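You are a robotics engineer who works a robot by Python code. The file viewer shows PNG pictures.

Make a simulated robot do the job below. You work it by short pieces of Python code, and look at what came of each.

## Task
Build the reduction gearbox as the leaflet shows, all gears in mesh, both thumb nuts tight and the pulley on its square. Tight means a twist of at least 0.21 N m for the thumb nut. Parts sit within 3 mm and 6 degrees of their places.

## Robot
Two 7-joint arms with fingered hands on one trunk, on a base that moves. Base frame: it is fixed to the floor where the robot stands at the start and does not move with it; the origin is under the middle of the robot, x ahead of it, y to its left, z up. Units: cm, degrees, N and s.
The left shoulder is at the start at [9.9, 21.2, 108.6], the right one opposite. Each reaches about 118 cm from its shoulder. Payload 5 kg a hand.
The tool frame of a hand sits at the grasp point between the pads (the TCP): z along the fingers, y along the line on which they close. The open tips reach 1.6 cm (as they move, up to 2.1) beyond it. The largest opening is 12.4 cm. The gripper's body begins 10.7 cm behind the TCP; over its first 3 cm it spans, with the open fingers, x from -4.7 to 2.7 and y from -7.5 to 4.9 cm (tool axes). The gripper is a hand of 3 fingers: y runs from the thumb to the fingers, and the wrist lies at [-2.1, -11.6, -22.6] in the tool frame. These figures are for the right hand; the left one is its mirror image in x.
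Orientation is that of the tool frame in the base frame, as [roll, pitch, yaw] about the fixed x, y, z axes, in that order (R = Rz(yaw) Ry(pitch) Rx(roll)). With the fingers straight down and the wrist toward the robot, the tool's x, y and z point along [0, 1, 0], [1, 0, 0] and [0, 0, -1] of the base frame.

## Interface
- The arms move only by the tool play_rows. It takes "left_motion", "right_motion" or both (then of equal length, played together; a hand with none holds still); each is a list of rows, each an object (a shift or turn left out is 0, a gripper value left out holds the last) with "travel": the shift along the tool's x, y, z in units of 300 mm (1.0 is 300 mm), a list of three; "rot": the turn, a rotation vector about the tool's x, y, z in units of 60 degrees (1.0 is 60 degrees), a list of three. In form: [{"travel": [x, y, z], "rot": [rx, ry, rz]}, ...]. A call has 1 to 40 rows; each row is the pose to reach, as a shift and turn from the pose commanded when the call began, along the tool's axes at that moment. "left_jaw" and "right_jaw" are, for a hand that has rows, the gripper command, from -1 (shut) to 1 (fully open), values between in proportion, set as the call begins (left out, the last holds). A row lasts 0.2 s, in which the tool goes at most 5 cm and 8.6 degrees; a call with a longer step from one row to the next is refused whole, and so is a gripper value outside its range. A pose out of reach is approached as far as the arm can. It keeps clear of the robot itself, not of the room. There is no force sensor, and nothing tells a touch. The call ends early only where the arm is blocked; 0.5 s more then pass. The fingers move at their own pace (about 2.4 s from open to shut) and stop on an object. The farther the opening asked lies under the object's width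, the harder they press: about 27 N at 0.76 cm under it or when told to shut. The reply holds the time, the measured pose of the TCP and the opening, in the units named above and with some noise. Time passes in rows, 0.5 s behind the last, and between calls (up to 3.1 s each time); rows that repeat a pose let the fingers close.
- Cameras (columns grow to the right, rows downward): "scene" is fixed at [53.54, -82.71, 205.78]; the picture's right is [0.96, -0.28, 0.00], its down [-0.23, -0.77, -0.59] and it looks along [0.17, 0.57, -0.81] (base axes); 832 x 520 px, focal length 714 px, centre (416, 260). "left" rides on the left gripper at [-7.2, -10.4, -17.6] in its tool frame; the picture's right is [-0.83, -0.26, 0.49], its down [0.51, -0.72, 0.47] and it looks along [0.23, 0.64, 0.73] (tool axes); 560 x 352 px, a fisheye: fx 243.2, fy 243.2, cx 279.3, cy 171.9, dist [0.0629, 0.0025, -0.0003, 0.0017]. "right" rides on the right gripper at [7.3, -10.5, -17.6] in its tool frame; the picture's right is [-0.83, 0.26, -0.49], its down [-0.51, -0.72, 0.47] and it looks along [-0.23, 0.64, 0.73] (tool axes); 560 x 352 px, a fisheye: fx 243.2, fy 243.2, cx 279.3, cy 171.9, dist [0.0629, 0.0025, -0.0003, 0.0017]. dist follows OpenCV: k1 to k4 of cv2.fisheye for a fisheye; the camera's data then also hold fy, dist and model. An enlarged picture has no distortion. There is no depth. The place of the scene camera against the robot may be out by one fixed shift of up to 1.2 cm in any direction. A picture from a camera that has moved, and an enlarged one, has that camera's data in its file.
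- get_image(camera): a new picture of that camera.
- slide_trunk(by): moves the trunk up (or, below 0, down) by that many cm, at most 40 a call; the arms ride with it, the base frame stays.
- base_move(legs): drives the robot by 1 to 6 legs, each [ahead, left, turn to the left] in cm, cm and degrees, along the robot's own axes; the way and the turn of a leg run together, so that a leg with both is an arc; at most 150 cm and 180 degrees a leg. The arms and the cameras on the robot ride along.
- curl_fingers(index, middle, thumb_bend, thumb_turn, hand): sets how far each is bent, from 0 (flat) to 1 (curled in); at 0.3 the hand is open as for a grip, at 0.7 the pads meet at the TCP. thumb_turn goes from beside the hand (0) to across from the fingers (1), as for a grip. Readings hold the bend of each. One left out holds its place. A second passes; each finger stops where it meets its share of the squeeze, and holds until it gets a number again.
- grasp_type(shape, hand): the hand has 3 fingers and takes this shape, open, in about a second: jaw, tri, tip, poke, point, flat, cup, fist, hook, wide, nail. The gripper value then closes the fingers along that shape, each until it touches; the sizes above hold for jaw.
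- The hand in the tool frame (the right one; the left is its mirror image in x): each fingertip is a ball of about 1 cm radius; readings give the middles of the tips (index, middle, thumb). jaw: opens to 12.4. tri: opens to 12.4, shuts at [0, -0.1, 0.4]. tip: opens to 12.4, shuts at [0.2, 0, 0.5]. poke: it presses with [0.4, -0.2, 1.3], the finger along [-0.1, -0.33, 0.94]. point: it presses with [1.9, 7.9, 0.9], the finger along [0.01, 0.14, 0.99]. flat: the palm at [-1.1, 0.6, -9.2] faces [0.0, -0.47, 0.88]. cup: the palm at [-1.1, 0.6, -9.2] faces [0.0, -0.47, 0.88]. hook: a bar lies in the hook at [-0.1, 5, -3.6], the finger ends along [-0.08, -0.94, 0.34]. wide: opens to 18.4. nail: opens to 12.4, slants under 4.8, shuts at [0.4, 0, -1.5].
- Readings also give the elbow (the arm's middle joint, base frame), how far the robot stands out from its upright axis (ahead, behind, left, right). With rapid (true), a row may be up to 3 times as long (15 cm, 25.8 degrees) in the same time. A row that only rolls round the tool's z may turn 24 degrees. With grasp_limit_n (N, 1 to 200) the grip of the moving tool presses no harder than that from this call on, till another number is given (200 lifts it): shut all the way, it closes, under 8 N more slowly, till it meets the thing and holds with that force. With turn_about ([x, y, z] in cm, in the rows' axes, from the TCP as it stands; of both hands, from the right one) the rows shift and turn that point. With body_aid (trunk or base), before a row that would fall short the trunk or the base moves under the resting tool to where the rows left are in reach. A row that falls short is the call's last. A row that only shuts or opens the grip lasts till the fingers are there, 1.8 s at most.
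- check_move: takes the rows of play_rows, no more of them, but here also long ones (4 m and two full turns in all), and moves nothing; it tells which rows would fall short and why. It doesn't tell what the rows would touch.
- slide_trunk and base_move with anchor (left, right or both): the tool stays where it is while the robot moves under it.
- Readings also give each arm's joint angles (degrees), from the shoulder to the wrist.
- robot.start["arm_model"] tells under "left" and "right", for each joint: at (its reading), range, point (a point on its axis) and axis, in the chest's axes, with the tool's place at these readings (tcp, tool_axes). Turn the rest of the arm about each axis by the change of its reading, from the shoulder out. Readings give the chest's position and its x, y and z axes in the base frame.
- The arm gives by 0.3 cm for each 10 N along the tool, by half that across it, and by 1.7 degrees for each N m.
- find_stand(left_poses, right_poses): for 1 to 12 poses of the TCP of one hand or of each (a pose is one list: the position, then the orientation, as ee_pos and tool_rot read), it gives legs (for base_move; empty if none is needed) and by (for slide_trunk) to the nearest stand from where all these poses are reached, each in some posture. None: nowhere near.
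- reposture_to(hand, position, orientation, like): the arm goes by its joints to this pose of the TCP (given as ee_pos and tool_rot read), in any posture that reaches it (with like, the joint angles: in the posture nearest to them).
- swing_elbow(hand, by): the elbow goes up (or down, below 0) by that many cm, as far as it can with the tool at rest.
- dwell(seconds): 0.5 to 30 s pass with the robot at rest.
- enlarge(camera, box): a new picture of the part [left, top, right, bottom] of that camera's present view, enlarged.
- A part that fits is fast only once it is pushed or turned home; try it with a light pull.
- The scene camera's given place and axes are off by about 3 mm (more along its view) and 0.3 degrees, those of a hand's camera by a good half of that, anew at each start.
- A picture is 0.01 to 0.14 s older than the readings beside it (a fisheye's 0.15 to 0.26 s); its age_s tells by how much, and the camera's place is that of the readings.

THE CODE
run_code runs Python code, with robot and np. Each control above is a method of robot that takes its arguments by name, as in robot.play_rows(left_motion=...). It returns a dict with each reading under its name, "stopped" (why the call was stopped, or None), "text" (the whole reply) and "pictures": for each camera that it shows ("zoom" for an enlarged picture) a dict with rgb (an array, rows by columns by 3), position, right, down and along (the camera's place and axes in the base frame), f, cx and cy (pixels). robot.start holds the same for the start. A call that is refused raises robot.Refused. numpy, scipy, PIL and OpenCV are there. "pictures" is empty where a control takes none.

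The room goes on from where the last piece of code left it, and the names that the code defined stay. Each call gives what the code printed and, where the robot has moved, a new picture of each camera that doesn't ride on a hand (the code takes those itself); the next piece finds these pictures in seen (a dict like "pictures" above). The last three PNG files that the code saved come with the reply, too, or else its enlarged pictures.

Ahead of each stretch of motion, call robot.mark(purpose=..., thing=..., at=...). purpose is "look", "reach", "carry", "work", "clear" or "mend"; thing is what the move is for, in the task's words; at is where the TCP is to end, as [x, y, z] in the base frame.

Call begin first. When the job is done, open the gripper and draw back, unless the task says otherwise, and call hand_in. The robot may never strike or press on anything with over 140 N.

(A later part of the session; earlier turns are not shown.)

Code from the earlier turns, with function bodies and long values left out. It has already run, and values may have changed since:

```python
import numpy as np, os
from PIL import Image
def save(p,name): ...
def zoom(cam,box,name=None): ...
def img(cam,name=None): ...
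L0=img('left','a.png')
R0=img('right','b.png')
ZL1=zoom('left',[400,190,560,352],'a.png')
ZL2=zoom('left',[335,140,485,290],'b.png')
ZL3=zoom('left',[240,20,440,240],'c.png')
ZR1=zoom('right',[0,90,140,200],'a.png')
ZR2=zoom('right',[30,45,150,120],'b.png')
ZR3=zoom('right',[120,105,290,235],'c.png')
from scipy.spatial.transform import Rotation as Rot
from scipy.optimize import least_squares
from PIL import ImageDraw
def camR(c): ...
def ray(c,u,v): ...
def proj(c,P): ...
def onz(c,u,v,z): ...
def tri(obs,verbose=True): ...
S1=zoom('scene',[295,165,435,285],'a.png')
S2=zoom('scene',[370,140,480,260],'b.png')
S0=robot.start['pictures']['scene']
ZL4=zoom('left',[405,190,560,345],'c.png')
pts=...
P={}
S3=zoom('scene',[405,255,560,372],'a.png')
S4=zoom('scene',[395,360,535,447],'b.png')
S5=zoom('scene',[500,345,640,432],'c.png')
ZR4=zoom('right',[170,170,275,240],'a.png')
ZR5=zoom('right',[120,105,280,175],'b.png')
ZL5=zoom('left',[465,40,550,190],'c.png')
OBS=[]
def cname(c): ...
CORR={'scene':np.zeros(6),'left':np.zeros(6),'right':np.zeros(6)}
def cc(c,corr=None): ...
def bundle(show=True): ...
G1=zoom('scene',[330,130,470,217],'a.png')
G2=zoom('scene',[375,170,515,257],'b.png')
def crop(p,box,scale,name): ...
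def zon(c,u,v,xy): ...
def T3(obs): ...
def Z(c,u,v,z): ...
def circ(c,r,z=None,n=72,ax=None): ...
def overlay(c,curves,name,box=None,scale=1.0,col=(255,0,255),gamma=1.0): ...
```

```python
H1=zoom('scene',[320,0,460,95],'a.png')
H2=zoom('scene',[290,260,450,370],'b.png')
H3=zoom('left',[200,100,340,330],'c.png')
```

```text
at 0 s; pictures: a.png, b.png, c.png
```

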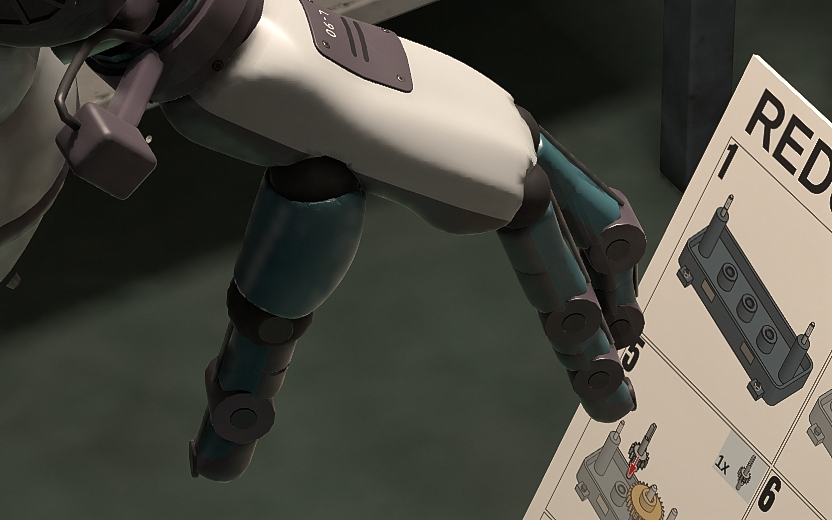

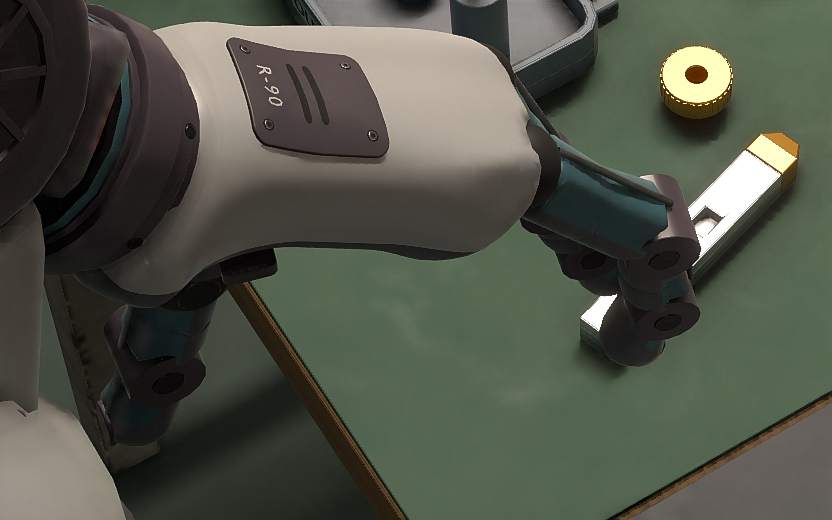

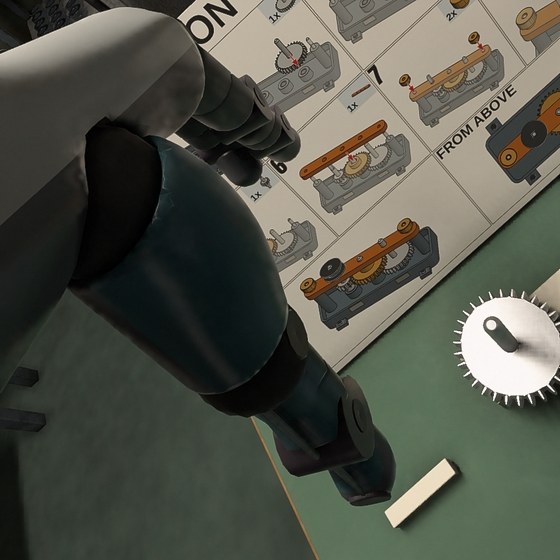

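```python
AM=robot.start['arm_model']
ST=dict(robot.start)
def rpy(r): return Rot.from_euler('xyz',r,degrees=True).as_matrix()
def Rdown(yaw=0):  # yaw: direction of tool y from base x, deg
    return Rot.from_euler('z',yaw,degrees=True).as_matrix()@np.array([[0,1,0],[1,0,0],[0,0,-1.]]).T
def orth(M):
    u,s,vt=np.linalg.svd(M); return u@vt
def fk(h,q,st=None,full=False):
    st=ST if st is None else st
    m=AM[h]; R=np.eye(3); t=np.zeros(3); ptsl=[]
    for i in range(7):
        a=np.array(m['axis'][i]); a/=np.linalg.norm(a); p=np.array(m['point'][i])
        ptsl.append(R@p+t)
        Ri=Rot.from_rotvec(a*np.radians(q[i]-m['at'][i])).as_matrix()
        t=t+R@(p-Ri@p); R=R@Ri
    C=orth(np.array(st['chest axes']).T); c=np.array(st['chest position'])
    pos=C@(R@np.array(m['tcp'])+t)+c; Rm=C@R@orth(np.array(m['tool_axes']).T)
    if full: return pos,Rm,[C@p+c for p in ptsl]
    return pos,Rm
for h in ('left','right'):
    p,Rm,js=fk(h,ST[h+'_joint angles'],full=True); print(p,ST[h+'_ee_pos'],Rm,js[3],js[5])
def ik(h,p,Rm,q0,st=None,w=0.002):
    rg=np.array(AM[h]['range'],float); q0=np.clip(np.array(q0,float),rg[:,0]+0.01,rg[:,1]-0.01)
    def f(q):
        a,B=fk(h,q,st)
        return np.concatenate([a-p,Rot.from_matrix(B@Rm.T).as_rotvec()*30,w*(q-q0)])
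    s=least_squares(f,q0,bounds=(rg[:,0],rg[:,1]))
    return s.x,np.linalg.norm(s.fun[:6])
for h,p in (('left',[65,19.2,95]),('right',[71.1,-2.3,95]),('right',[65,19.2,95]),('left',[71.1,-2.3,95])):
    print(h,p)
    for sg in (1,-1):
        q=ST[h+'_joint angles']
        for yaw in range(0,181,20):
            q,e=ik(h,np.array(p),Rdown(sg*yaw),q)
            print('  ',sg*yaw,np.round(q),round(e,2))
            if e>0.5: break
print(Z(S0,397,125,85.2),Z(S0,499,242,85.2))
```

```text
[ 81.13  27.04 111.47] [81.12, 26.88, 111.55] [[-0.  1. -0.]
 [ 1.  0. -0.]
 [-0. -0. -1.]] [49.59 46.21 98.36] [ 69.57  29.17 134.03]
[ 60.88 -33.33 119.53] [60.81, -33.28, 119.56] [[-0.  1. -0.]
 [ 1.  0. -0.]
 [-0. -0. -1.]] [ 35.68 -61.68 109.06] [ 49.31 -35.48 142.08]
left [65, 19.2, 95]
   0 [  87.   41.  -28.  132.   48. -115.   50.] 0.0
   20 [ 104.   49.  -52.  131.   53. -115.   80.] 0.0
   40 [ 127.   50.  -78.  129.   63. -115.  109.] 0.0
   60 [ 142.   45.  -96.  124.   76. -115.  133.] 0.0
   80 [ 149.   40. -106.  119.   89. -115.  152.] 0.0
   100 [ 152.   37. -111.  112.  101. -115.  169.] 0.0
   120 [ 170.   23. -138.  104.  124.  -97.  172.] 1.33
   0 [  87.   41.  -28.  132.   48. -115.   50.] 0.0
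   -20 [  84.   43.  -23.  129.   58. -105.   32.] 0.0
   -40 [  82.   43.  -19.  125.   69. -100.   13.] 0.0
   -60 [  83.   41.  -18.  119.   80. -100.   -6.] 0.0
   -80 [  85.   39.  -19.  113.   90. -105.  -24.] 0.0
   -100 [  87.   36.  -20.  107.   98. -112.  -40.] 0.0
   -120 [  93.   37.  -30.  102.  107. -115.  -56.] 0.0
   -140 [ 104.   41.  -47.   98.  117. -115.  -74.] 0.0
   -160 [ 119.   43.  -68.   96.  125. -115.  -95.] 0.0
   -180 [ 133.   42.  -89.   95.  128. -115. -118.] 0.0
right [71.1, -2.3, 95]
   0 [ 108.   31.  -58.  119. -132.  108. -112.] 0.0
   20 [ 107.   34.  -55.  118. -125.   96. -131.] 0.0
   40 [ 105.   36.  -52.  116. -115.   87. -152.] 0.0
   60 [ 127.   44.  -80.  111.  -91.   63. -172.] 0.15
   80 [ 140.   43.  -96.  116.  -90.   52. -172.] 8.91
   0 [ 108.   31.  -58.  119. -132.  108. -112.] 0.0
   -20 [ 117.   29.  -68.  117. -129.  115.  -90.] 0.0
   -40 [ 131.   27.  -85.  112. -115.  115.  -63.] 0.0
   -60 [ 141.   23.  -96.  106. -101.  115.  -42.] 0.0
   -80 [ 146.   19. -103.  100.  -87.  115.  -25.] 0.0
   -100 [ 148.   16. -108.   92.  -75.  115.   -9.] 0.0
   -120 [ 148.   14. -110.   86.  -63.  115.    6.] 0.0
   -140 [ 148.   14. -111.   81.  -53.  114.   22.] 0.0
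   -160 [ 147.   16. -112.   78.  -44.  109.   38.] 0.0
   -180 [ 147.   18. -113.   78.  -37.  102.   53.] 0.0
right [65, 19.2, 95]
   0 [ 114.    7.  -67.  110. -135.  115.  -97.] 0.0
   20 [ 113.   11.  -66.  112. -131.  102. -115.] 0.0
   40 [ 112.   14.  -63.  112. -124.   92. -134.] 0.0
   60 [ 110.   15.  -61.  109. -114.   84. -156.] 0.0
   80 [ 130.   22.  -84.  106.  -90.   60. -172.] 1.67
   0 [ 114.    7.  -67.  110. -135.  115.  -97.] 0.0
   -20 [ 128.    6.  -81.  106. -121.  115.  -70.] 0.0
   -40 [ 137.    2.  -90.  100. -106.  115.  -48.] 0.0
   -60 [143.  -2. -97.  92. -91. 115. -31.] 0.0
   -80 [ 147.   -6. -102.   85.  -77.  115.  -15.] 0.0
   -100 [ 148.   -8. -105.   78.  -65.  115.   -0.] 0.0
   -120 [ 147.   -8. -106.   72.  -54.  115.   16.] 0.0
   -140 [ 146.   -7. -107.   68.  -45.  112.   32.] 0.0
   -160 [ 146.   -5. -108.   68.  -37.  106.   48.] 0.0
   -180 [ 146.   -1. -109.   70.  -31.   96.   64.] 0.0
left [71.1, -2.3, 95]
   0 [ 102.   21.  -51.  116.   39. -115.   63.] 0.0
   20 [ 119.   24.  -71.  114.   51. -115.   94.] 0.0
   40 [ 132.   22.  -86.  109.   66. -115.  119.] 0.0
   60 [ 141.   18.  -96.  103.   80. -115.  140.] 0.0
   80 [ 146.   13. -103.   95.   94. -115.  156.] 0.0
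   100 [ 148.   10. -107.   88.  107. -115.  172.] 0.0
   120 [ 166.   -3. -138.   82.  140.  -97.  172.] 0.0
   140 [ 167.   -7. -147.   75.  156.  -98.  172.] 4.05
   0 [ 102.   21.  -51.  116.   39. -115.   63.] 0.0
   -20 [ 101.   24.  -48.  116.   47. -104.   46.] 0.0
   -40 [ 99.  26. -45. 114.  58. -96.  26.] 0.0
   -60 [ 99.  26. -42. 109.  69. -92.   6.] 0.0
   -80 [ 99.  24. -41. 103.  80. -94. -15.] 0.0
   -100 [ 100.   21.  -40.   96.   89. -100.  -34.] 0.0
   -120 [ 102.   17.  -41.   89.   96. -108.  -51.] 0.0
   -140 [ 106.   15.  -46.   82.  103. -115.  -68.] 0.0
   -160 [ 117.   17.  -64.   77.  115. -115.  -88.] 0.0
   -180 [ 129.   16.  -83.   75.  125. -115. -111.] 0.0
[85.64 39.71 85.2 ] [96.69 -0.51 85.2 ]
at 0 s; pictures: none, as the robot has not moved
```

```python
from scipy.spatial.transform import Slerp
CMD={h:(np.array(ST[h+'_ee_pos'],float),Rdown(0)) for h in ('left','right')}
LOG=[]
def upd(r):
    for k,v in r.items():
        if k not in('pictures','text'): ST[k]=v
def meas(h): return np.array(ST[h+'_ee_pos'],float),rpy(ST[h+'_tool_rot'])
def yawof(Rm): return np.degrees(np.arctan2(Rm[1,1],Rm[0,1]))
def status(h):
    p,Rm=meas(h); pc,Rc=CMD[h]
    print(h,'t',ST['time'],'pos',p,'yaw %.1f'%yawof(Rm),'err',p-pc,'rot err',np.degrees(Rot.from_matrix(Rm@Rc.T).as_rotvec()),'open',ST[h+'_opening'],'stopped',ST['stopped'])
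    print('   q',ST[h+'_joint angles'],'tips',ST[h+'_fingertips'])
def path(h,wps,v=3.5,w=7.0,blend=2.0,nmin=2,start=None):
    """poses along a corner-rounded polyline with ease in/out"""
    p0,R0=CMD[h] if start is None else start
    ps=[p0]+[np.array(a,float) for a,b in wps]; Rs=[R0]+[b for a,b in wps]
    seg=[max(np.linalg.norm(ps[i+1]-ps[i])/v,np.degrees(Rot.from_matrix(Rs[i+1]@Rs[i].T).magnitude())/w,1e-6) for i in range(len(wps))]
    s=np.concatenate([[0],np.cumsum(seg)]); L=s[-1]
    sl=Slerp(s,Rot.from_matrix(np.array(Rs))); ps=np.array(ps)
    ramp=min(2.5,np.sqrt(L*2.5)); T=max(L+ramp,nmin); n=int(np.ceil(T))
    tt=np.linspace(0,T,400); vel=np.minimum(1,np.minimum(tt,T-tt)/ramp+1e-9); ss=np.cumsum(vel); ss=(ss-ss[0])/(ss[-1]-ss[0])*L
    out=[]
    for i in range(1,n+1):
        u=min(np.interp(i/n*T,tt,ss),L); b=min(blend/v,u,L-u)
        us=np.linspace(u-b,u+b,9)
        p=np.array([np.interp(us,s,ps[:,k]).mean() for k in range(3)])
        out.append((p,sl([u]).as_matrix()[0]))
    out[-1]=(ps[-1],Rs[-1])
    return out
def torows(h,poses):
    p0,R0=CMD[h]
    return [{'travel':(R0.T@(p-p0)/30).tolist(),'rot':(np.degrees(Rot.from_matrix(R0.T@Rm).as_rotvec())/60).tolist()} for p,Rm in poses]
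def jv(o): return float(np.clip(-1+2*o/12.4,-1,1))
def play(h,poses,jaw=None,quiet=False,**kw):
    a={h+'_motion':torows(h,poses)}
    if jaw is not None: a[h+'_jaw']=jaw
    r=robot.play_rows(**a,**kw); upd(r); CMD[h]=poses[-1]
    LOG.append((h,CMD[h],meas(h),ST[h+'_opening']))
    if not quiet or r['stopped']: status(h)
    if r['stopped']: print(r['text'])
    return r
def go(h,wps,jaw=None,v=3.5,w=7.0,blend=2.0,nmin=2,**kw):
    return play(h,path(h,wps,v,w,blend,nmin),jaw,**kw)
def check(h,wps,**kw):
    r=robot.check_move(**{h+'_motion':torows(h,path(h,wps,**kw))}); print(r['text'])
def img(cam,name=None):
    r=robot.get_image(camera=cam); p=r['pictures'][cam]; p['name']=cam
    if name: save(p,name)
    return p
def zoom(cam,box,name=None):
    r=robot.enlarge(camera=cam,box=[float(b) for b in box]); z=r['pictures']['zoom']; z['name']=cam
    if name: save(z,name)
    return z
def zat(cam,X,half,name=None):
    """enlarge about a 3D point; half = half size in px of the plain picture"""
    c=S0 if cam=='scene' else img(cam)
    u,v=proj(cc(c),X); W,H=(832,520) if cam=='scene' else (560,352)
    hx,hy=(half*1.6,half) if cam=='scene' else (half,half)
    u=np.clip(u,hx,W-hx); v=np.clip(v,hy,H-hy)
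    return zoom(cam,[round(u-hx),round(v-hy),round(u+hx),round(v+hy)],name)
Rg=Rdown(-30)
offL=np.array([0.4,0.25,0])
pg=np.array([81.15,22.68,92.0])-Rg@offL
check('left',[(pg+[0,0,7],Rg),(pg,Rg)])
robot.mark(purpose='reach',thing='large output gear with its shaft',at=pg.tolist())
r=go('left',[(pg+[0,0,7],Rg)],jaw=jv(4.6))
print(r['text'])
L1=img('left','a.png')
A1=zat('left',[81.15,22.68,90],45,'b.png')
```

```text
every row is in reach
left fingertips at the last pose, as now bent (base frame): [[86.4, 18.2, 91.5], [87.6, 20.4, 91.4], [74.4, 26.2, 91.7]]
left t 1.9 pos [80.58 22.66 98.87] yaw -30.1 err [-0.15  0.2  -0.13] rot err [ 0.22 -0.01 -0.1 ] open 4.38 stopped None
   q [98.1, 41.0, -31.7, 101.5, 64.6, -94.1, 9.7] tips [[-0.78, 2.97, 0.5], [1.54, 3.02, 0.36], [-0.07, -3.26, 0.27]]
time: 1.9
left_ee_pos: [80.58, 22.66, 98.87]
left_tool_rot: [-179.9, -0.2, 59.9]
left_opening: 4.38
left_shape: jaw
left_bend: [0.57, 0.56, 0.56, 1.0]
left_fingertips: [[-0.78, 2.97, 0.5], [1.54, 3.02, 0.36], [-0.07, -3.26, 0.27]]
left_joint angles: [98.1, 41.0, -31.7, 101.5, 64.6, -94.1, 9.7]
left_elbow: [44.3, 51.4, 93.59]
right_ee_pos: [60.82, -33.29, 119.56]
right_tool_rot: [-180.0, 0.0, 89.9]
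right_opening: 12.37
right_shape: jaw
right_bend: [0.3, 0.3, 0.3, 0.97]
right_fingertips: [[1.02, 7.13, 0.35], [-1.59, 7.18, 0.53], [-0.05, -7.26, 0.19]]
right_joint angles: [120.5, 60.1, -32.6, 118.0, -100.0, 115.2, -134.6]
right_elbow: [35.52, -61.95, 108.95]
left joints allow a turn about the tool's z of: [170.0, -170.0]
trunk travel left (down, up): [-27.5, 28.8]
robot x, y, heading: [0.19, -0.16, -0.3]
stands out: [88.9, 29.7, 60.8, 71.3]
chest position: [8.33, -0.11, 109.75]
chest axes: [[0.8069, 0.0, -0.5907], [0.0, 1.0, 0.0001], [0.5907, -0.0001, 0.8069]]
at 2 s; pictures: scene, a.png, b.png
```

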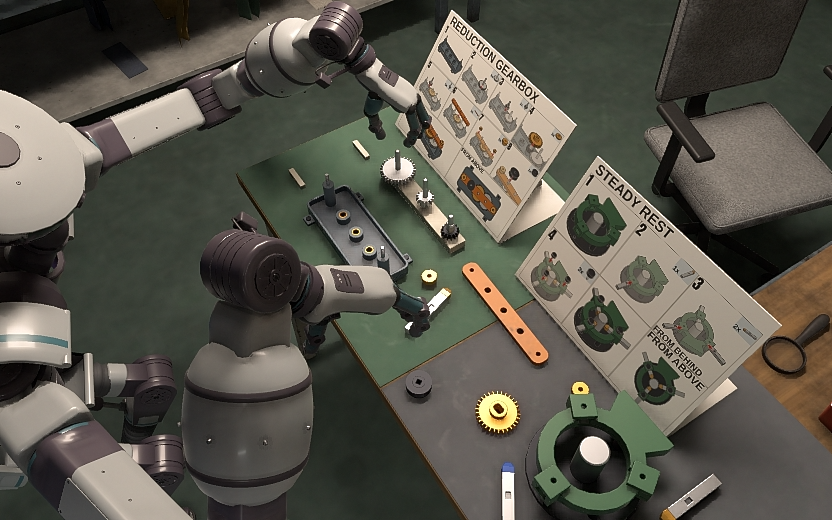

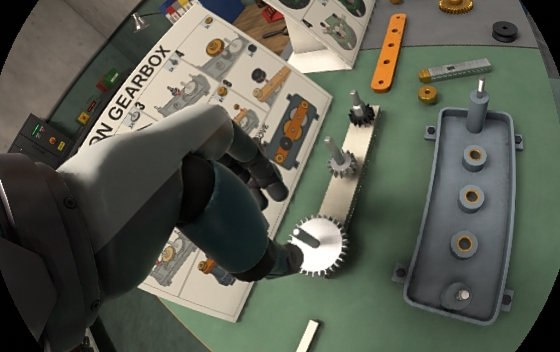

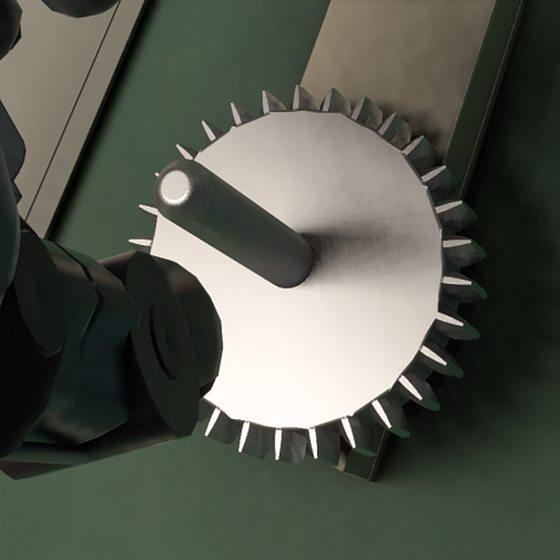

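```python
A2=zoom('left',[425,130,520,270],'a.png')
A3=zoom('left',[305,80,400,185],'b.png')
A4=zoom('left',[435,65,505,180],'c.png')
for c in (A1,A2,A3,A4): print(c['position'],c['f'])
for k in ('bIN','bMID','bOUT','sIN','sOUT'): print(k,proj(cc(A2),P[k]),proj(cc(A4),P[k]))
for k in ('gBig','gSq','gBlk'): print(k,proj(cc(A1),P[k]),proj(cc(A3),P[k]))
```

```text
[ 67.96  21.51 116.41] 1339.8
[ 67.96  21.51 116.41] 675.9
[ 67.96  21.51 116.41] 1165.4
[ 67.96  21.51 116.41] 843.1
bIN [199.64 414.4 ] [214.91 838.84]
bMID [214.84 253.36] [233.87 637.95]
bOUT [230.55 113.15] [253.47 463.06]
sIN [239.28 616.38] [ 264.36 1090.77]
sOUT [ 304.36 -172.54] [345.53 106.7 ]
gBig [177.68 201.39] [-20.96 798.18]
gSq [ 355.46 -322.06] [133.69 342.86]
gBlk [ 514.67 -604.32] [272.17  97.34]
at 2 s; pictures: a.png, b.png, c.png
```

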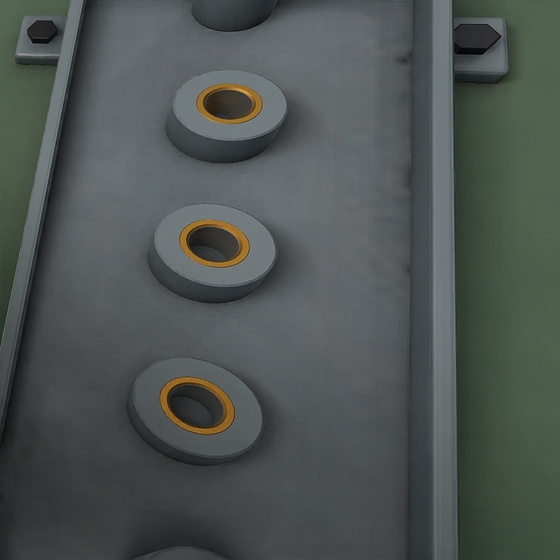

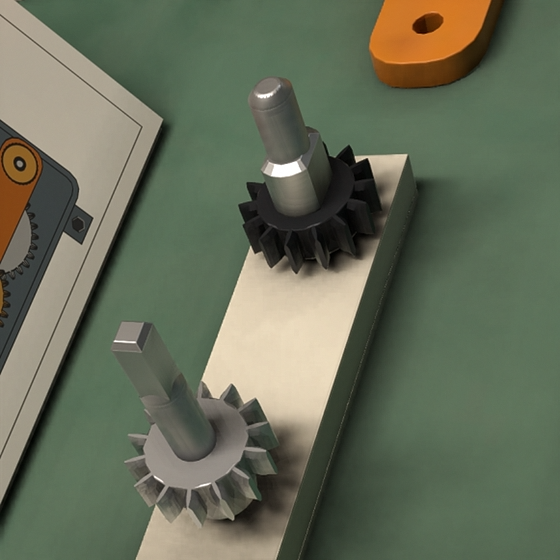

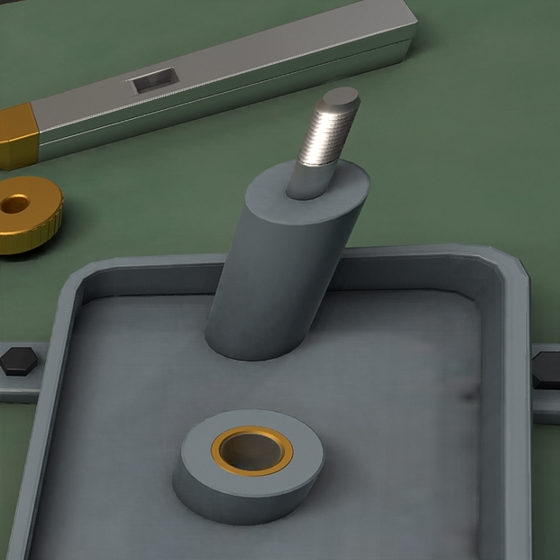

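```python
def add(c,**k):
    for n,(u,v) in k.items(): OBS.append((c,n,u,v,1.0))
add(A2,bIN=(197,405),bMID=(214.5,243),bOUT=(230,103))
add(A4,bOUT=(253,450),sOUT=(340,96),nut1=(15,204))
add(A3,gSq=(131,336),gBlk=(269,89),h1=(428,23))
add(A1,gBig=(175.5,187))
bundle()
r=robot.get_image(camera='left'); print(r['text'])
```

```text
{'scene': array([ 0.33,  0.56,  0.97, -0.34,  0.06,  0.22]), 'left': array([ 0.08, -0.15, -0.35,  0.02,  0.15, -0.2 ]), 'right': array([-0.06,  0.08,  0.12, -0.09,  0.01, -0.05])} rms 0.5076478018845304
bIN [66.34 13.45 88.63] [('s', 0.2), ('l', 0.8), ('r', 0.7), ('l', 0.1)]
bMID [67.86  8.21 88.61] [('s', 0.4), ('l', 1.2), ('r', 0.6), ('l', 0.5)]
bOUT [69.36  2.95 88.62] [('s', 0.5), ('l', 1.4), ('r', 0.6), ('l', 0.1), ('l', 0.5)]
brass [ 82.57 -36.65  87.84] [('s', 0.3), ('r', 0.4), ('r', 1.1)]
gBig [80.89 22.31 94.64] [('s', 0.1), ('l', 0.7), ('r', 0.7), ('l', 0.2)]
gBlk [86.51  2.69 93.6 ] [('s', 0.4), ('l', 0.5), ('r', 0.6), ('l', 0.3)]
gSq [83.89 11.8  95.58] [('s', 0.4), ('l', 1.0), ('r', 1.4), ('l', 0.6)]
h1 [88.18 -6.5  86.72] [('s', 1.0), ('r', 0.4), ('r', 0.5), ('l', 0.2), ('l', 1.0)]
h2 [ 89.58 -11.98  86.69] [('s', 0.2), ('r', 0.1), ('r', 0.1), ('l', 0.5)]
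h3 [ 90.94 -17.28  86.7 ] [('s', 0.1), ('r', 0.3), ('r', 0.3), ('l', 0.1)]
h4 [ 92.29 -22.55  86.69] [('s', 0.3), ('r', 0.3), ('r', 0.1), ('l', 0.7)]
h5 [ 93.71 -28.04  86.65] [('s', 0.4), ('s', 0.3), ('r', 0.3), ('r', 0.3), ('l', 1.4)]
leaf2c [96.38 -9.64 85.69] [('s', 0.6), ('r', 1.1), ('l', 1.4)]
leafc [96.03 -1.28 85.88] [('s', 0.9), ('l', 2.8), ('r', 0.8)]
nut1 [79.39 -5.87 87.47] [('s', 0.5), ('s', 0.5), ('r', 0.2), ('r', 0.2), ('l', 1.2), ('l', 0.5)]
nut2 [ 98.   -37.19  87.44] [('s', 0.2), ('r', 1.4), ('r', 0.2), ('l', 1.2)]
pulley [ 70.69 -27.48  87.31] [('s', 0.2), ('r', 0.5), ('r', 0.8)]
rackc [85.53 -0.66 85.66] [('s', 0.2), ('r', 0.5)]
sIN [64.81 18.88 95.8 ] [('s', 0.4), ('l', 0.6), ('r', 0.2)]
sOUT [70.95 -2.47 95.74] [('s', 0.2), ('l', 0.9), ('r', 0.5), ('l', 0.5)]
taken
at 2 s; pictures: none, as the robot has not moved
```

```python
pg=np.array([80.9,22.33,92.4])-Rg@offL
robot.mark(purpose='reach',thing='large output gear with its shaft',at=pg.tolist())
r=go('left',[(pg,Rg)],v=2.5)
L2=img('left')
B1=zat('left',[80.9,22.33,91],55,'a.png')
B2=zat('left',P['bMID'],55,'b.png')
B3=zat('left',(P['gSq']+P['gBlk'])/2-[0,0,2],55,'c.png')
for k in ('bIN','bMID','bOUT','sIN','sOUT'): print(k,proj(cc(B2),P[k]))
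for k in ('gBig','gSq','gBlk'): print(k,proj(cc(B1),P[k]),proj(cc(B3),P[k]))
```

```text
left t 3.5 pos [80.37 22.1  92.3 ] yaw -30.1 err [-0.11 -0.01 -0.1 ] rot err [ 0.22 -0.01 -0.1 ] open 4.64 stopped None
   q [91.6, 42.0, -32.1, 104.0, 61.9, -89.3, 9.7] tips [[-0.75, 3.11, 0.49], [1.43, 3.23, 0.53], [-0.06, -3.4, 0.33]]
bIN [205.25 470.6 ]
bMID [223.58 280.06]
bOUT [240.1  121.29]
sIN [278.6  722.76]
sOUT [ 332.74 -252.44]
gBig [177.34 201.5 ] [-45.66 853.76]
gSq [ 383.03 -324.35] [140.26 378.43]
gBlk [ 566.16 -582.59] [305.8 145. ]
at 4 s; pictures: scene, a.png, b.png, c.png
```

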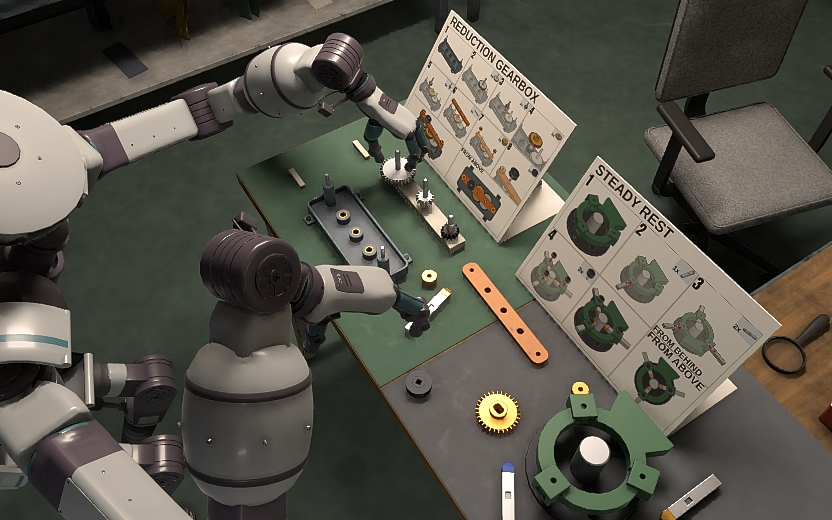

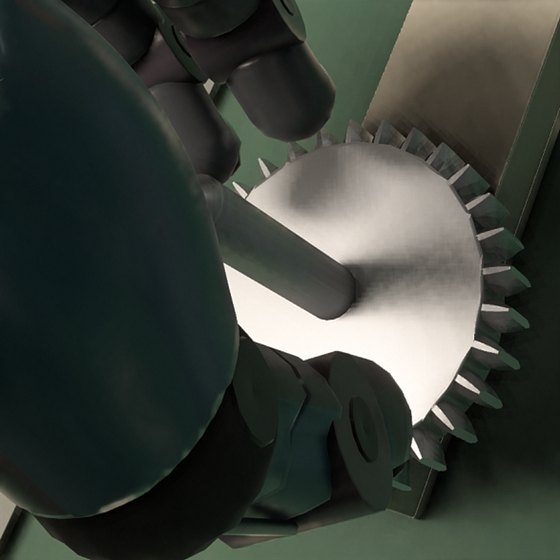

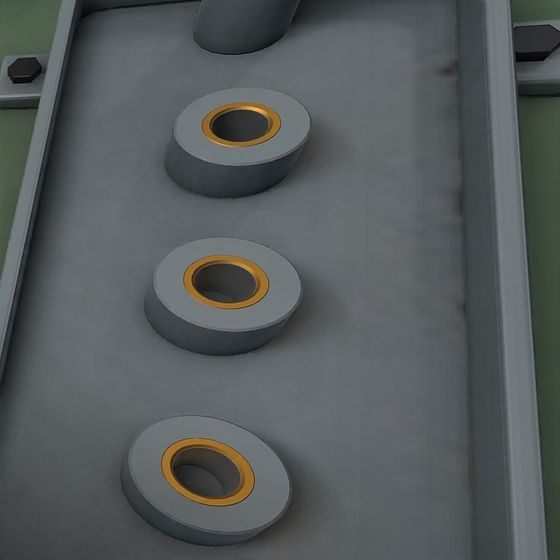

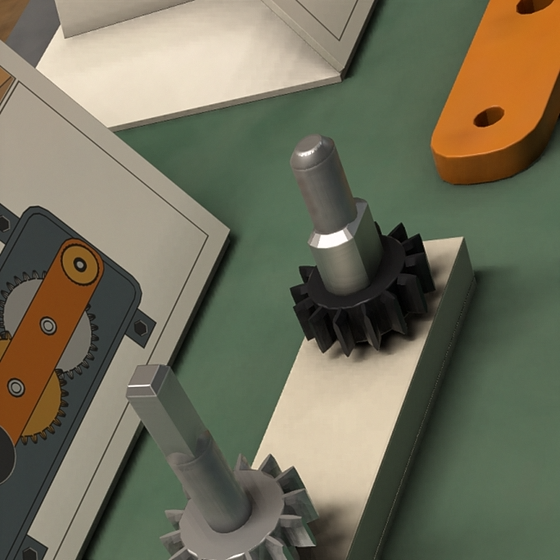

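```python
from scipy.ndimage import map_coordinates, gaussian_filter
def fitcirc(c,X0,r,band=0.15,feat='gray',pol=0,fixr=False,n=90,arc=None,iters=3,ret=False):
    a=np.asarray(c['rgb']).astype(float)
    g={'gray':lambda:a.mean(2),'brass':lambda:a[...,0]-a[...,2],'log':lambda:60*np.log(a.mean(2)+10),'green':lambda:a[...,1]-a[...,0]}[feat]()
    g=gaussian_filter(g,0.7); k=cc(c); X=np.array(X0,float).copy()
    th=np.linspace(0,2*np.pi,n,endpoint=False) if arc is None else np.radians(np.linspace(arc[0],arc[1],n))
    for it in range(iters):
        ds=np.linspace(-band,band,41)
        Q=np.stack([X[0]+(r+ds)[None]*np.cos(th)[:,None],X[1]+(r+ds)[None]*np.sin(th)[:,None],np.full((n,41),X[2])],-1)
        uv=proj(k,Q)-0.5
        v=map_coordinates(g,[uv[...,1],uv[...,0]],order=1,cval=np.nan)
        d=np.gradient(v,axis=1); d=np.abs(d) if pol==0 else d*pol
        d=np.nan_to_num(d,nan=-1e9); i=d.argmax(1); st=d.max(1); ok=(st>0.3*np.median(st[st>0]))&(i>0)&(i<40)
        E=Q[np.arange(n),i][ok][:,:2]
        f=lambda x:np.linalg.norm(E-x[:2],axis=1)-(r if fixr else x[2])
        s=least_squares(f,[X[0],X[1],r],loss='cauchy',f_scale=0.015)
        X[:2]=s.x[:2]; r=r if fixr else s.x[2]; band=max(band*0.6,0.06)
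    inl=np.abs(s.fun)<0.03
    if ret: return X,r,inl.sum()
    return X,r,int(inl.sum())
OBS[:]=[o for o in OBS if o[1] not in('bIN','bMID','bOUT')]
for nm,c in (('S1',S1),('ZL1',ZL1),('ZR1',ZR1),('A2',A2),('B2',B2)):
    for k in ('bIN','bMID','bOUT'):
        X,rr,ni=fitcirc(c,P[k],0.88,0.2,'brass',-1)
        uv=proj(cc(c),X); print(nm,k,X,round(rr,3),ni,uv); OBS.append((c,k,uv[0],uv[1],0.6))
add(B3,gSq=(146,376),gBlk=(310,146),h1=(488.5,117))
bundle()
```

```text
S1 bIN [66.35 13.44 88.63] 0.844 86 [320.6  215.05]
S1 bMID [67.86  8.2  88.61] 0.845 87 [376.66 289.82]
S1 bOUT [69.37  2.94 88.62] 0.857 85 [434.79 367.33]
ZL1 bIN [66.34 13.48 88.63] 0.862 55 [248.74 177.93]
ZL1 bMID [67.86  8.22 88.61] 0.87 51 [293.19 140.13]
ZL1 bOUT [69.34  2.99 88.62] 0.868 57 [338.48 102.12]
ZR1 bIN [66.39 13.47 88.63] 0.857 51 [202.07 256.23]
ZR1 bMID [67.88  8.22 88.61] 0.867 59 [292.16 280.42]
ZR1 bOUT [69.37  2.94 88.62] 0.864 53 [372.81 301.9 ]
A2 bIN [66.35 13.47 88.63] 0.839 90 [196.27 405.16]
A2 bMID [67.86  8.22 88.61] 0.841 90 [213.72 243.21]
A2 bOUT [69.38  2.99 88.62] 0.843 90 [228.65 103.61]
B2 bIN [66.32 13.46 88.63] 0.835 90 [206.42 471.34]
B2 bMID [67.82  8.25 88.61] 0.837 90 [224.88 281.66]
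B2 bOUT [69.31  3.06 88.62] 0.839 90 [240.23 124.44]
{'scene': array([ 0.5 ,  0.74,  0.28, -0.44,  0.05,  0.28]), 'left': array([ 0.08, -0.14, -0.11,  0.02,  0.46, -0.3 ]), 'right': array([ 0.15,  0.24,  0.08, -0.23,  0.13, -0.13])} rms 0.5683199094958584
bIN [66.36 13.29 88.25] [('s', 0.2), ('l', 0.4), ('r', 0.6), ('l', 0.2), ('l', 0.3)]
bMID [67.87  8.01 88.23] [('s', 0.2), ('l', 0.1), ('r', 0.3), ('l', 0.7), ('l', 0.7)]
bOUT [69.39  2.72 88.22] [('s', 0.2), ('l', 0.5), ('r', 0.1), ('l', 1.2), ('l', 1.0)]
brass [ 82.62 -37.16  87.57] [('s', 0.2), ('r', 0.4), ('r', 1.0)]
gBig [81.02 22.21 94.27] [('s', 0.3), ('l', 0.5), ('r', 1.1), ('l', 0.2)]
gBlk [86.64  2.45 93.24] [('s', 0.6), ('l', 0.3), ('r', 0.4), ('l', 1.0), ('l', 1.3)]
gSq [84.01 11.59 95.26] [('s', 0.4), ('l', 0.1), ('r', 1.1), ('l', 2.4), ('l', 2.3)]
h1 [88.3  -6.81 86.32] [('s', 0.8), ('r', 0.2), ('r', 0.4), ('l', 0.2), ('l', 1.6), ('l', 1.0)]
h2 [ 89.7  -12.35  86.35] [('s', 0.2), ('r', 0.1), ('r', 0.1), ('l', 0.6)]
h3 [ 91.05 -17.68  86.37] [('s', 0.1), ('r', 0.4), ('r', 0.3), ('l', 0.3)]
h4 [ 92.4  -22.99  86.38] [('s', 0.3), ('r', 0.4), ('r', 0.1), ('l', 0.5)]
h5 [ 93.83 -28.51  86.36] [('s', 0.4), ('s', 0.2), ('r', 0.2), ('r', 0.4), ('l', 1.2)]
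leaf2c [ 96.54 -10.    85.33] [('s', 0.6), ('r', 1.1), ('l', 1.5)]
leafc [96.19 -1.58 85.49] [('s', 0.9), ('l', 2.7), ('r', 0.8)]
nut1 [79.45 -6.19 87.12] [('s', 0.5), ('s', 0.5), ('r', 0.4), ('r', 0.1), ('l', 1.2), ('l', 0.7)]
nut2 [ 98.13 -37.72  87.19] [('s', 0.3), ('r', 1.4), ('r', 0.1), ('l', 0.9)]
pulley [ 70.69 -27.91  87.  ] [('s', 0.3), ('r', 0.6), ('r', 0.8)]
rackc [85.64 -0.94 85.27] [('s', 0.2), ('r', 0.4)]
sIN [64.83 18.79 95.43] [('s', 0.4), ('l', 0.3), ('r', 0.2)]
sOUT [71.   -2.74 95.46] [('s', 0.7), ('l', 1.0), ('r', 1.1), ('l', 0.9)]
at 4 s; pictures: none, as the robot has not moved
```

```python
PC={}
def pkey(c): return tuple(np.round(np.array(c['position']),2))
def cc(c,corr=None,pc=None):
    corr=CORR if corr is None else corr; pc=PC if pc is None else pc
    x=corr[cname(c)]+pc.get(pkey(c),0); R=camR(c)
    d=dict(c); d['position']=np.array(c['position'])+R.T@x[:3]
    Rn=(R.T@Rot.from_rotvec(np.radians(x[3:])).as_matrix()).T
    d['right'],d['down'],d['along']=Rn; d['name']=cname(c)
    return d
def bundle(show=True,sp=0.05,sr=0.1):
    names=sorted({o[1] for o in OBS}); keys=sorted({pkey(o[0]) for o in OBS if cname(o[0])!='scene'})
    for k in names:
        if k not in P: P[k]=tri([(cc(c),u,v) for c,n,u,v,s in OBS if n==k],False)
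    nk=len(keys); i0=18+6*nk
    x0=np.concatenate([CORR['scene'],CORR['left'],CORR['right']]+[PC.get(k,np.zeros(6)) for k in keys]+[P[k] for k in names])
    groups={}
    for i,o in enumerate(OBS): groups.setdefault(id(o[0]),[]).append(i)
    G=[(OBS[ix[0]][0],np.array(ix),np.array([names.index(OBS[i][1]) for i in ix]),np.array([OBS[i][2:4] for i in ix],float),np.array([OBS[i][4] for i in ix])) for ix in groups.values()]
    def f(x):
        corr={'scene':x[:6],'left':x[6:12],'right':x[12:18]}; pc=dict(zip(keys,x[18:i0].reshape(-1,6)))
        X=x[i0:].reshape(-1,3); r=np.zeros((len(OBS),2))
        for c,ix,ni,uv,s in G: r[ix]=(proj(cc(c,corr,pc),X[ni])-uv)/s[:,None]
        r=r/np.sqrt(np.sqrt(1+(r**2).sum(1,keepdims=True)/4))
        pr=[x[:3]/0.7,x[3:6]/0.25,x[6:9]/0.13,x[9:12]/0.15,x[12:15]/0.13,x[15:18]/0.15,(x[18:i0].reshape(-1,6)/np.array([sp]*3+[sr]*3)).ravel()]
        return np.concatenate([r.ravel()]+pr)
    s=least_squares(f,x0)
    x=s.x; CORR.update({'scene':x[:6],'left':x[6:12],'right':x[12:18]}); PC.update(dict(zip(keys,x[18:i0].reshape(-1,6))))
    for k,p in zip(names,x[i0:].reshape(-1,3)): P[k]=p
    r=f(x)[:2*len(OBS)].reshape(-1,2)
    print(CORR,'rms',np.sqrt((r**2).mean()),'cost',s.cost)
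    if show:
        for k in keys: print(k,PC[k])
        for k in names: print(k,P[k],[ (cname(o[0])[0],round(float(np.hypot(*r[i])),1)) for i,o in enumerate(OBS) if o[1]==k])
bundle()
def tool(h,X): p,Rm=meas(h); return Rm.T@(np.array(X)-p)
zt=P['gBig'][2]-5.55
for c in (G1,A1,B1,ZL2):
    X,rr,ni=fitcirc(c,[P['gBig'][0],P['gBig'][1],zt],3.38,0.3,'log',-1); print(X,rr,ni,tool('left',X))
print(tool('left',P['gBig']))
```

```text
{'scene': array([ 0.35,  0.74,  0.39, -0.32,  0.12,  0.17]), 'left': array([-0.04, -0.  , -0.17,  0.07,  0.11, -0.18]), 'right': array([-0.01,  0.09,  0.1 , -0.07,  0.05, -0.07])} rms 0.42228265730505216 cost 22.345901714947395
(np.float64(50.4), np.float64(-26.16), np.float64(137.21)) [-0.    0.01  0.01 -0.03  0.02 -0.03]
(np.float64(67.6), np.float64(20.95), np.float64(109.81)) [-0.05  0.03 -0.01 -0.01  0.02 -0.05]
(np.float64(67.96), np.float64(21.51), np.float64(116.41)) [ 0.03 -0.01 -0.01 -0.03  0.01  0.09]
(np.float64(70.49), np.float64(19.67), np.float64(129.01)) [ 0.01 -0.03 -0.    0.07  0.01 -0.12]
bIN [66.47 13.59 88.28] [('s', 0.4), ('l', 0.1), ('r', 0.5), ('l', 0.3), ('l', 0.2)]
bMID [67.98  8.31 88.26] [('s', 0.2), ('l', 0.4), ('r', 0.3), ('l', 0.2), ('l', 0.2)]
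bOUT [69.5   3.03 88.23] [('s', 0.1), ('l', 0.3), ('r', 0.1), ('l', 0.4), ('l', 0.4)]
brass [ 82.78 -36.85  87.55] [('s', 0.3), ('r', 0.3), ('r', 1.0)]
gBig [81.08 22.47 94.39] [('s', 0.1), ('l', 0.4), ('r', 1.2), ('l', 0.2)]
gBlk [86.72  2.74 93.32] [('s', 0.7), ('l', 0.1), ('r', 0.4), ('l', 0.3), ('l', 0.3)]
gSq [84.07 11.88 95.36] [('s', 0.6), ('l', 0.1), ('r', 1.0), ('l', 1.6), ('l', 1.3)]
h1 [88.43 -6.49 86.38] [('s', 0.7), ('r', 0.4), ('r', 0.4), ('l', 0.2), ('l', 0.7), ('l', 0.7)]
h2 [ 89.84 -12.02  86.36] [('s', 0.2), ('r', 0.1), ('r', 0.1), ('l', 0.7)]
h3 [ 91.21 -17.35  86.38] [('s', 0.0), ('r', 0.3), ('r', 0.3), ('l', 0.3)]
h4 [ 92.56 -22.65  86.37] [('s', 0.2), ('r', 0.3), ('r', 0.1), ('l', 0.4)]
h5 [ 94.   -28.17  86.34] [('s', 0.4), ('s', 0.2), ('r', 0.3), ('r', 0.3), ('l', 1.0)]
leaf2c [96.68 -9.66 85.38] [('s', 0.5), ('r', 1.0), ('l', 1.4)]
leafc [96.35 -1.23 85.54] [('s', 0.7), ('l', 2.0), ('r', 0.8)]
nut1 [79.57 -5.87 87.13] [('s', 0.2), ('s', 0.3), ('r', 0.2), ('r', 0.2), ('l', 1.3), ('l', 0.2)]
nut2 [ 98.31 -37.39  87.15] [('s', 0.2), ('r', 1.2), ('r', 0.3), ('l', 0.8)]
pulley [ 70.83 -27.61  86.98] [('s', 0.1), ('r', 0.5), ('r', 0.7)]
rackc [85.77 -0.61 85.3 ] [('s', 0.2), ('r', 0.4)]
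sIN [64.9  19.04 95.51] [('s', 0.3), ('l', 0.2), ('r', 0.2)]
sOUT [71.08 -2.44 95.45] [('s', 0.3), ('l', 0.5), ('r', 0.5), ('l', 0.2)]
[81.07 22.43 88.84] 3.3740212298000842 56 [0.62 0.45 3.46]
[81.08 22.47 88.84] 3.3676469804214775 53 [0.66 0.43 3.46]
[81.02 22.37 88.84] 3.354273768158389 37 [0.55 0.43 3.46]
[81.06 22.47 88.84] 3.3709088462199532 53 [0.66 0.42 3.46]
[ 0.68  0.43 -2.09]
at 4 s; pictures: none, as the robot has not moved
```

```python
pg=CMD['left'][0]+Rg@np.array([0.22,0.22,0])
robot.mark(purpose='reach',thing='large output gear with its shaft',at=pg.tolist())
poses=path('left',[(pg,Rg)],nmin=2)+[(pg,Rg)]*4
r=play('left',poses,jaw=-1)
C1=zat('left',[81.05,22.43,90],55,'a.png')
C2=zoom('scene',[330,110,470,197],'b.png')
for c in (C1,C2):
    X,rr,ni=fitcirc(c,[P['gBig'][0],P['gBig'][1],zt],3.37,0.3,'log',-1); print(X,rr,ni,tool('left',X))
```

```text
left t 5.2 pos [80.63 22.27 92.3 ] yaw -30.1 err [-0.15  0.08 -0.1 ] rot err [ 0.14  0.04 -0.1 ] open 0.91 stopped None
   q [91.9, 41.8, -32.1, 103.2, 61.9, -89.2, 9.2] tips [[-0.76, 0.9, 0.46], [1.46, 1.29, 0.55], [0.0, -1.72, 0.27]]
[81.14 22.49 88.84] 3.3849986387713664 42 [0.44 0.34 3.46]
[81.01 22.58 88.84] 3.4102751706841876 40 [0.45 0.18 3.46]
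at 5 s; pictures: scene, a.png, b.png
```

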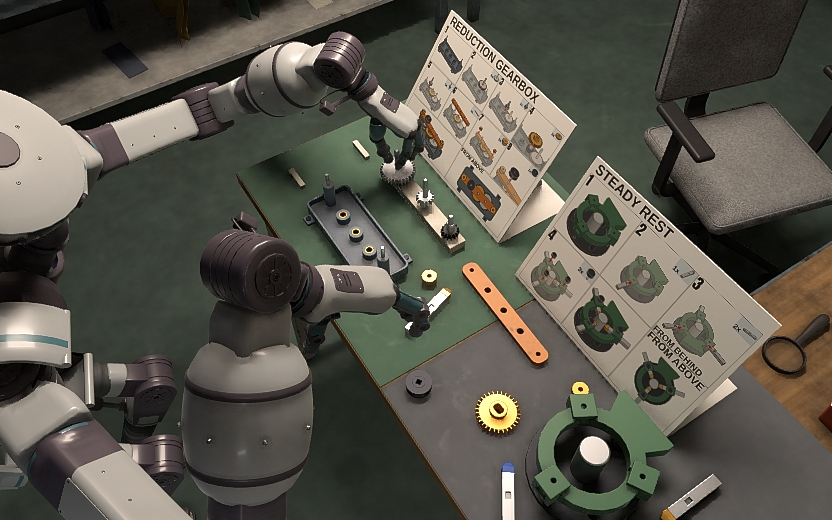

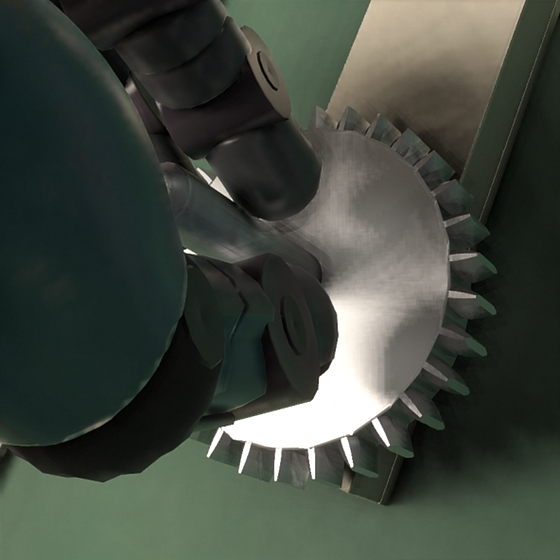

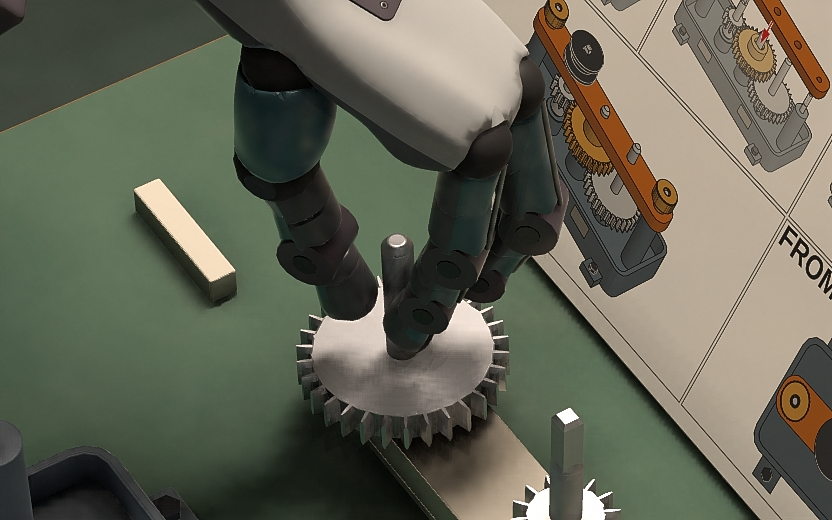

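```python
robot.mark(purpose='carry',thing='large output gear to the OUT bush',at=[69.1,2.95,93.8])
pl=CMD['left'][0]+[0,0,5.5]
r=go('left',[(pl,Rg)],v=2.0)
D1=zat('left',[81.05,22.43,95],55,'a.png')
D2=zoom('scene',[330,100,470,187],'b.png')
D3=zat('right',[81.05,22.43,95],30,'c.png')
```

```text
left t 7.1 pos [80.89 22.22 97.69] yaw -30.1 err [ 0.11  0.03 -0.21] rot err [ 0.14  0.04 -0.1 ] open 0.01 stopped None
   q [97.4, 41.0, -32.2, 101.6, 64.2, -93.1, 9.9] tips [[-0.75, -0.16, 0.23], [1.47, 1.04, 0.58], [-0.01, -0.97, 0.2]]
at 7 s; pictures: scene, a.png, b.png, c.png
```

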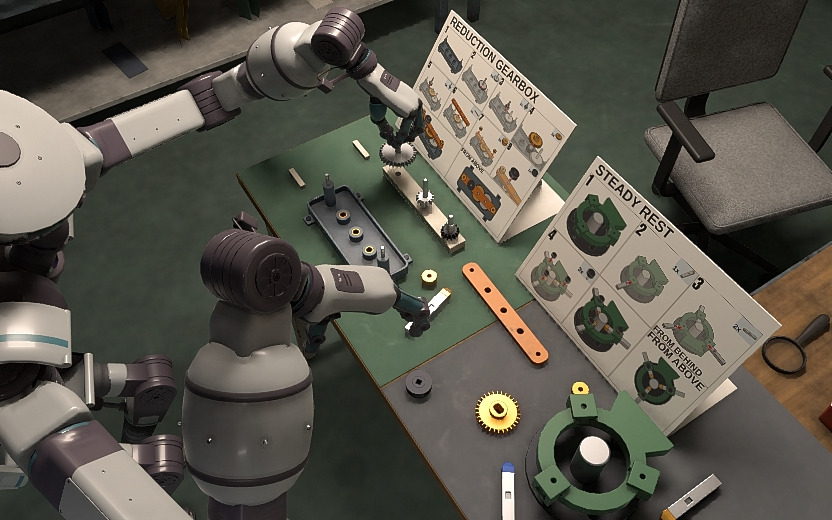

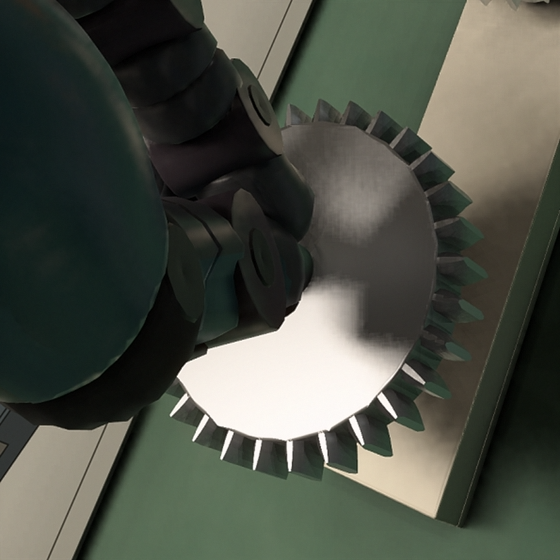

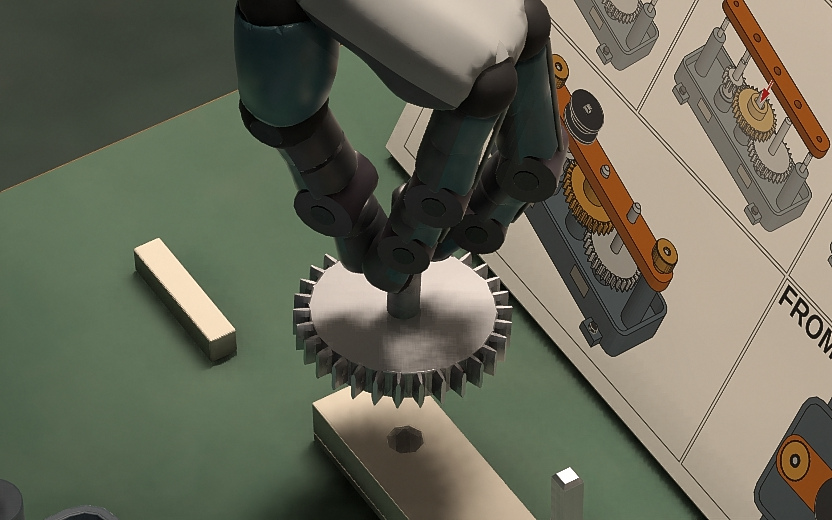

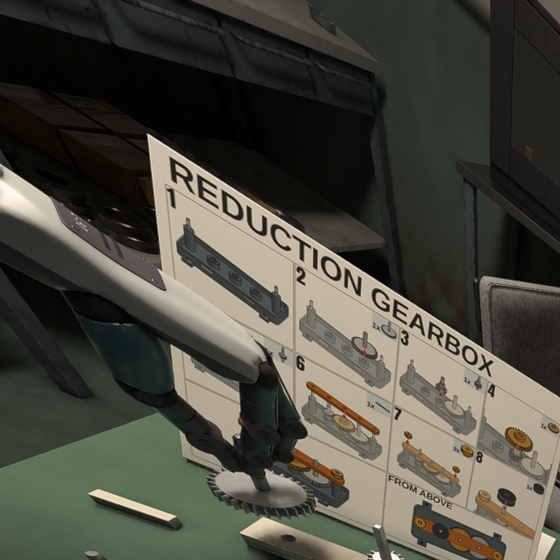

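```python
def basis(nv):
    nv=np.array(nv,float); nv/=np.linalg.norm(nv); a=np.array([1,0,0.])-nv[0]*nv; a/=np.linalg.norm(a); return a,np.cross(nv,a),nv
def circ3(X,nv,r,dz=0,n=72):
    a,b,nv=basis(nv); t=np.linspace(0,2*np.pi,n+1)
    return np.array(X)+dz*nv+r*(np.cos(t)[:,None]*a+np.sin(t)[:,None]*b)
def fitdisc(cp,X0,r,n0=(0,0,1),fixr=True,extra=None):
    """cp: list of (cam,[(u,v),...]) points on a circle; returns centre, normal"""
    rays=[[ray(cc(c),u,v) for u,v in uv] for c,uv in cp]
    def f(x):
        nv=np.array([x[3],x[4],1.]); nv/=np.linalg.norm(nv); out=[]
        for rs in rays:
            for o,d in rs:
                p=o+d*np.dot(x[:3]-o,nv)/np.dot(d,nv); out.append(np.linalg.norm(p-x[:3])-(r if fixr else x[5]))
        out.append((x[5]-r)*0.01)
        if extra: out.extend(extra(x[:3],nv))
        return np.array(out)
    s=least_squares(f,list(X0)+[n0[0],n0[1],r],loss='soft_l1',f_scale=0.03)
    x=s.x; nv=np.array([x[3],x[4],1.]); nv/=np.linalg.norm(nv)
    J=s.jac; cov=np.linalg.pinv(J.T@J)*max(np.mean(s.fun**2),0.015**2)
    print('centre',x[:3],'tilt deg',np.degrees(x[3:5]),'r %.2f'%x[5],'rms %.3f'%np.sqrt(np.mean(s.fun**2)),'sd',np.sqrt(np.diag(cov))[:3],np.degrees(np.sqrt(np.diag(cov))[3:5]))
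    return x[:3],nv
def edgepts(c,X,nv,r,band=0.3,feat='log',pol=-1,n=90,thr=0.3,arc=None):
    a=np.asarray(c['rgb']).astype(float)
    g={'gray':lambda:a.mean(2),'brass':lambda:a[...,0]-a[...,2],'log':lambda:60*np.log(a.mean(2)+10),'green':lambda:a[...,1]-a[...,0]}[feat]()
    g=gaussian_filter(g,0.7); k=cc(c); A,B,nv=basis(nv)
    th=np.linspace(0,2*np.pi,n,endpoint=False) if arc is None else np.radians(np.linspace(arc[0],arc[1],n))
    ds=np.linspace(-band,band,41); dirs=np.cos(th)[:,None]*A+np.sin(th)[:,None]*B
    Q=np.array(X)+(r+ds)[None,:,None]*dirs[:,None,:]; uv=proj(k,Q)
    v=map_coordinates(g,[uv[...,1]-0.5,uv[...,0]-0.5],order=1,cval=np.nan)
    d=np.gradient(v,axis=1); d=np.abs(d) if pol==0 else d*pol
    d=np.nan_to_num(d,nan=-1e9); i=d.argmax(1); st=d.max(1); ok=(st>thr*np.median(st[st>0]))&(i>0)&(i<40)
    return uv[np.arange(n),i][ok]
crop(D1,(150,80,510,500),2.2,'a.png'); crop(D2,(280,220,530,420),3.6,'b.png')
D4=zoom('right',[50,50,85,85],'c.png')
```

```text
at 7 s; pictures: a.png, b.png, c.png
```

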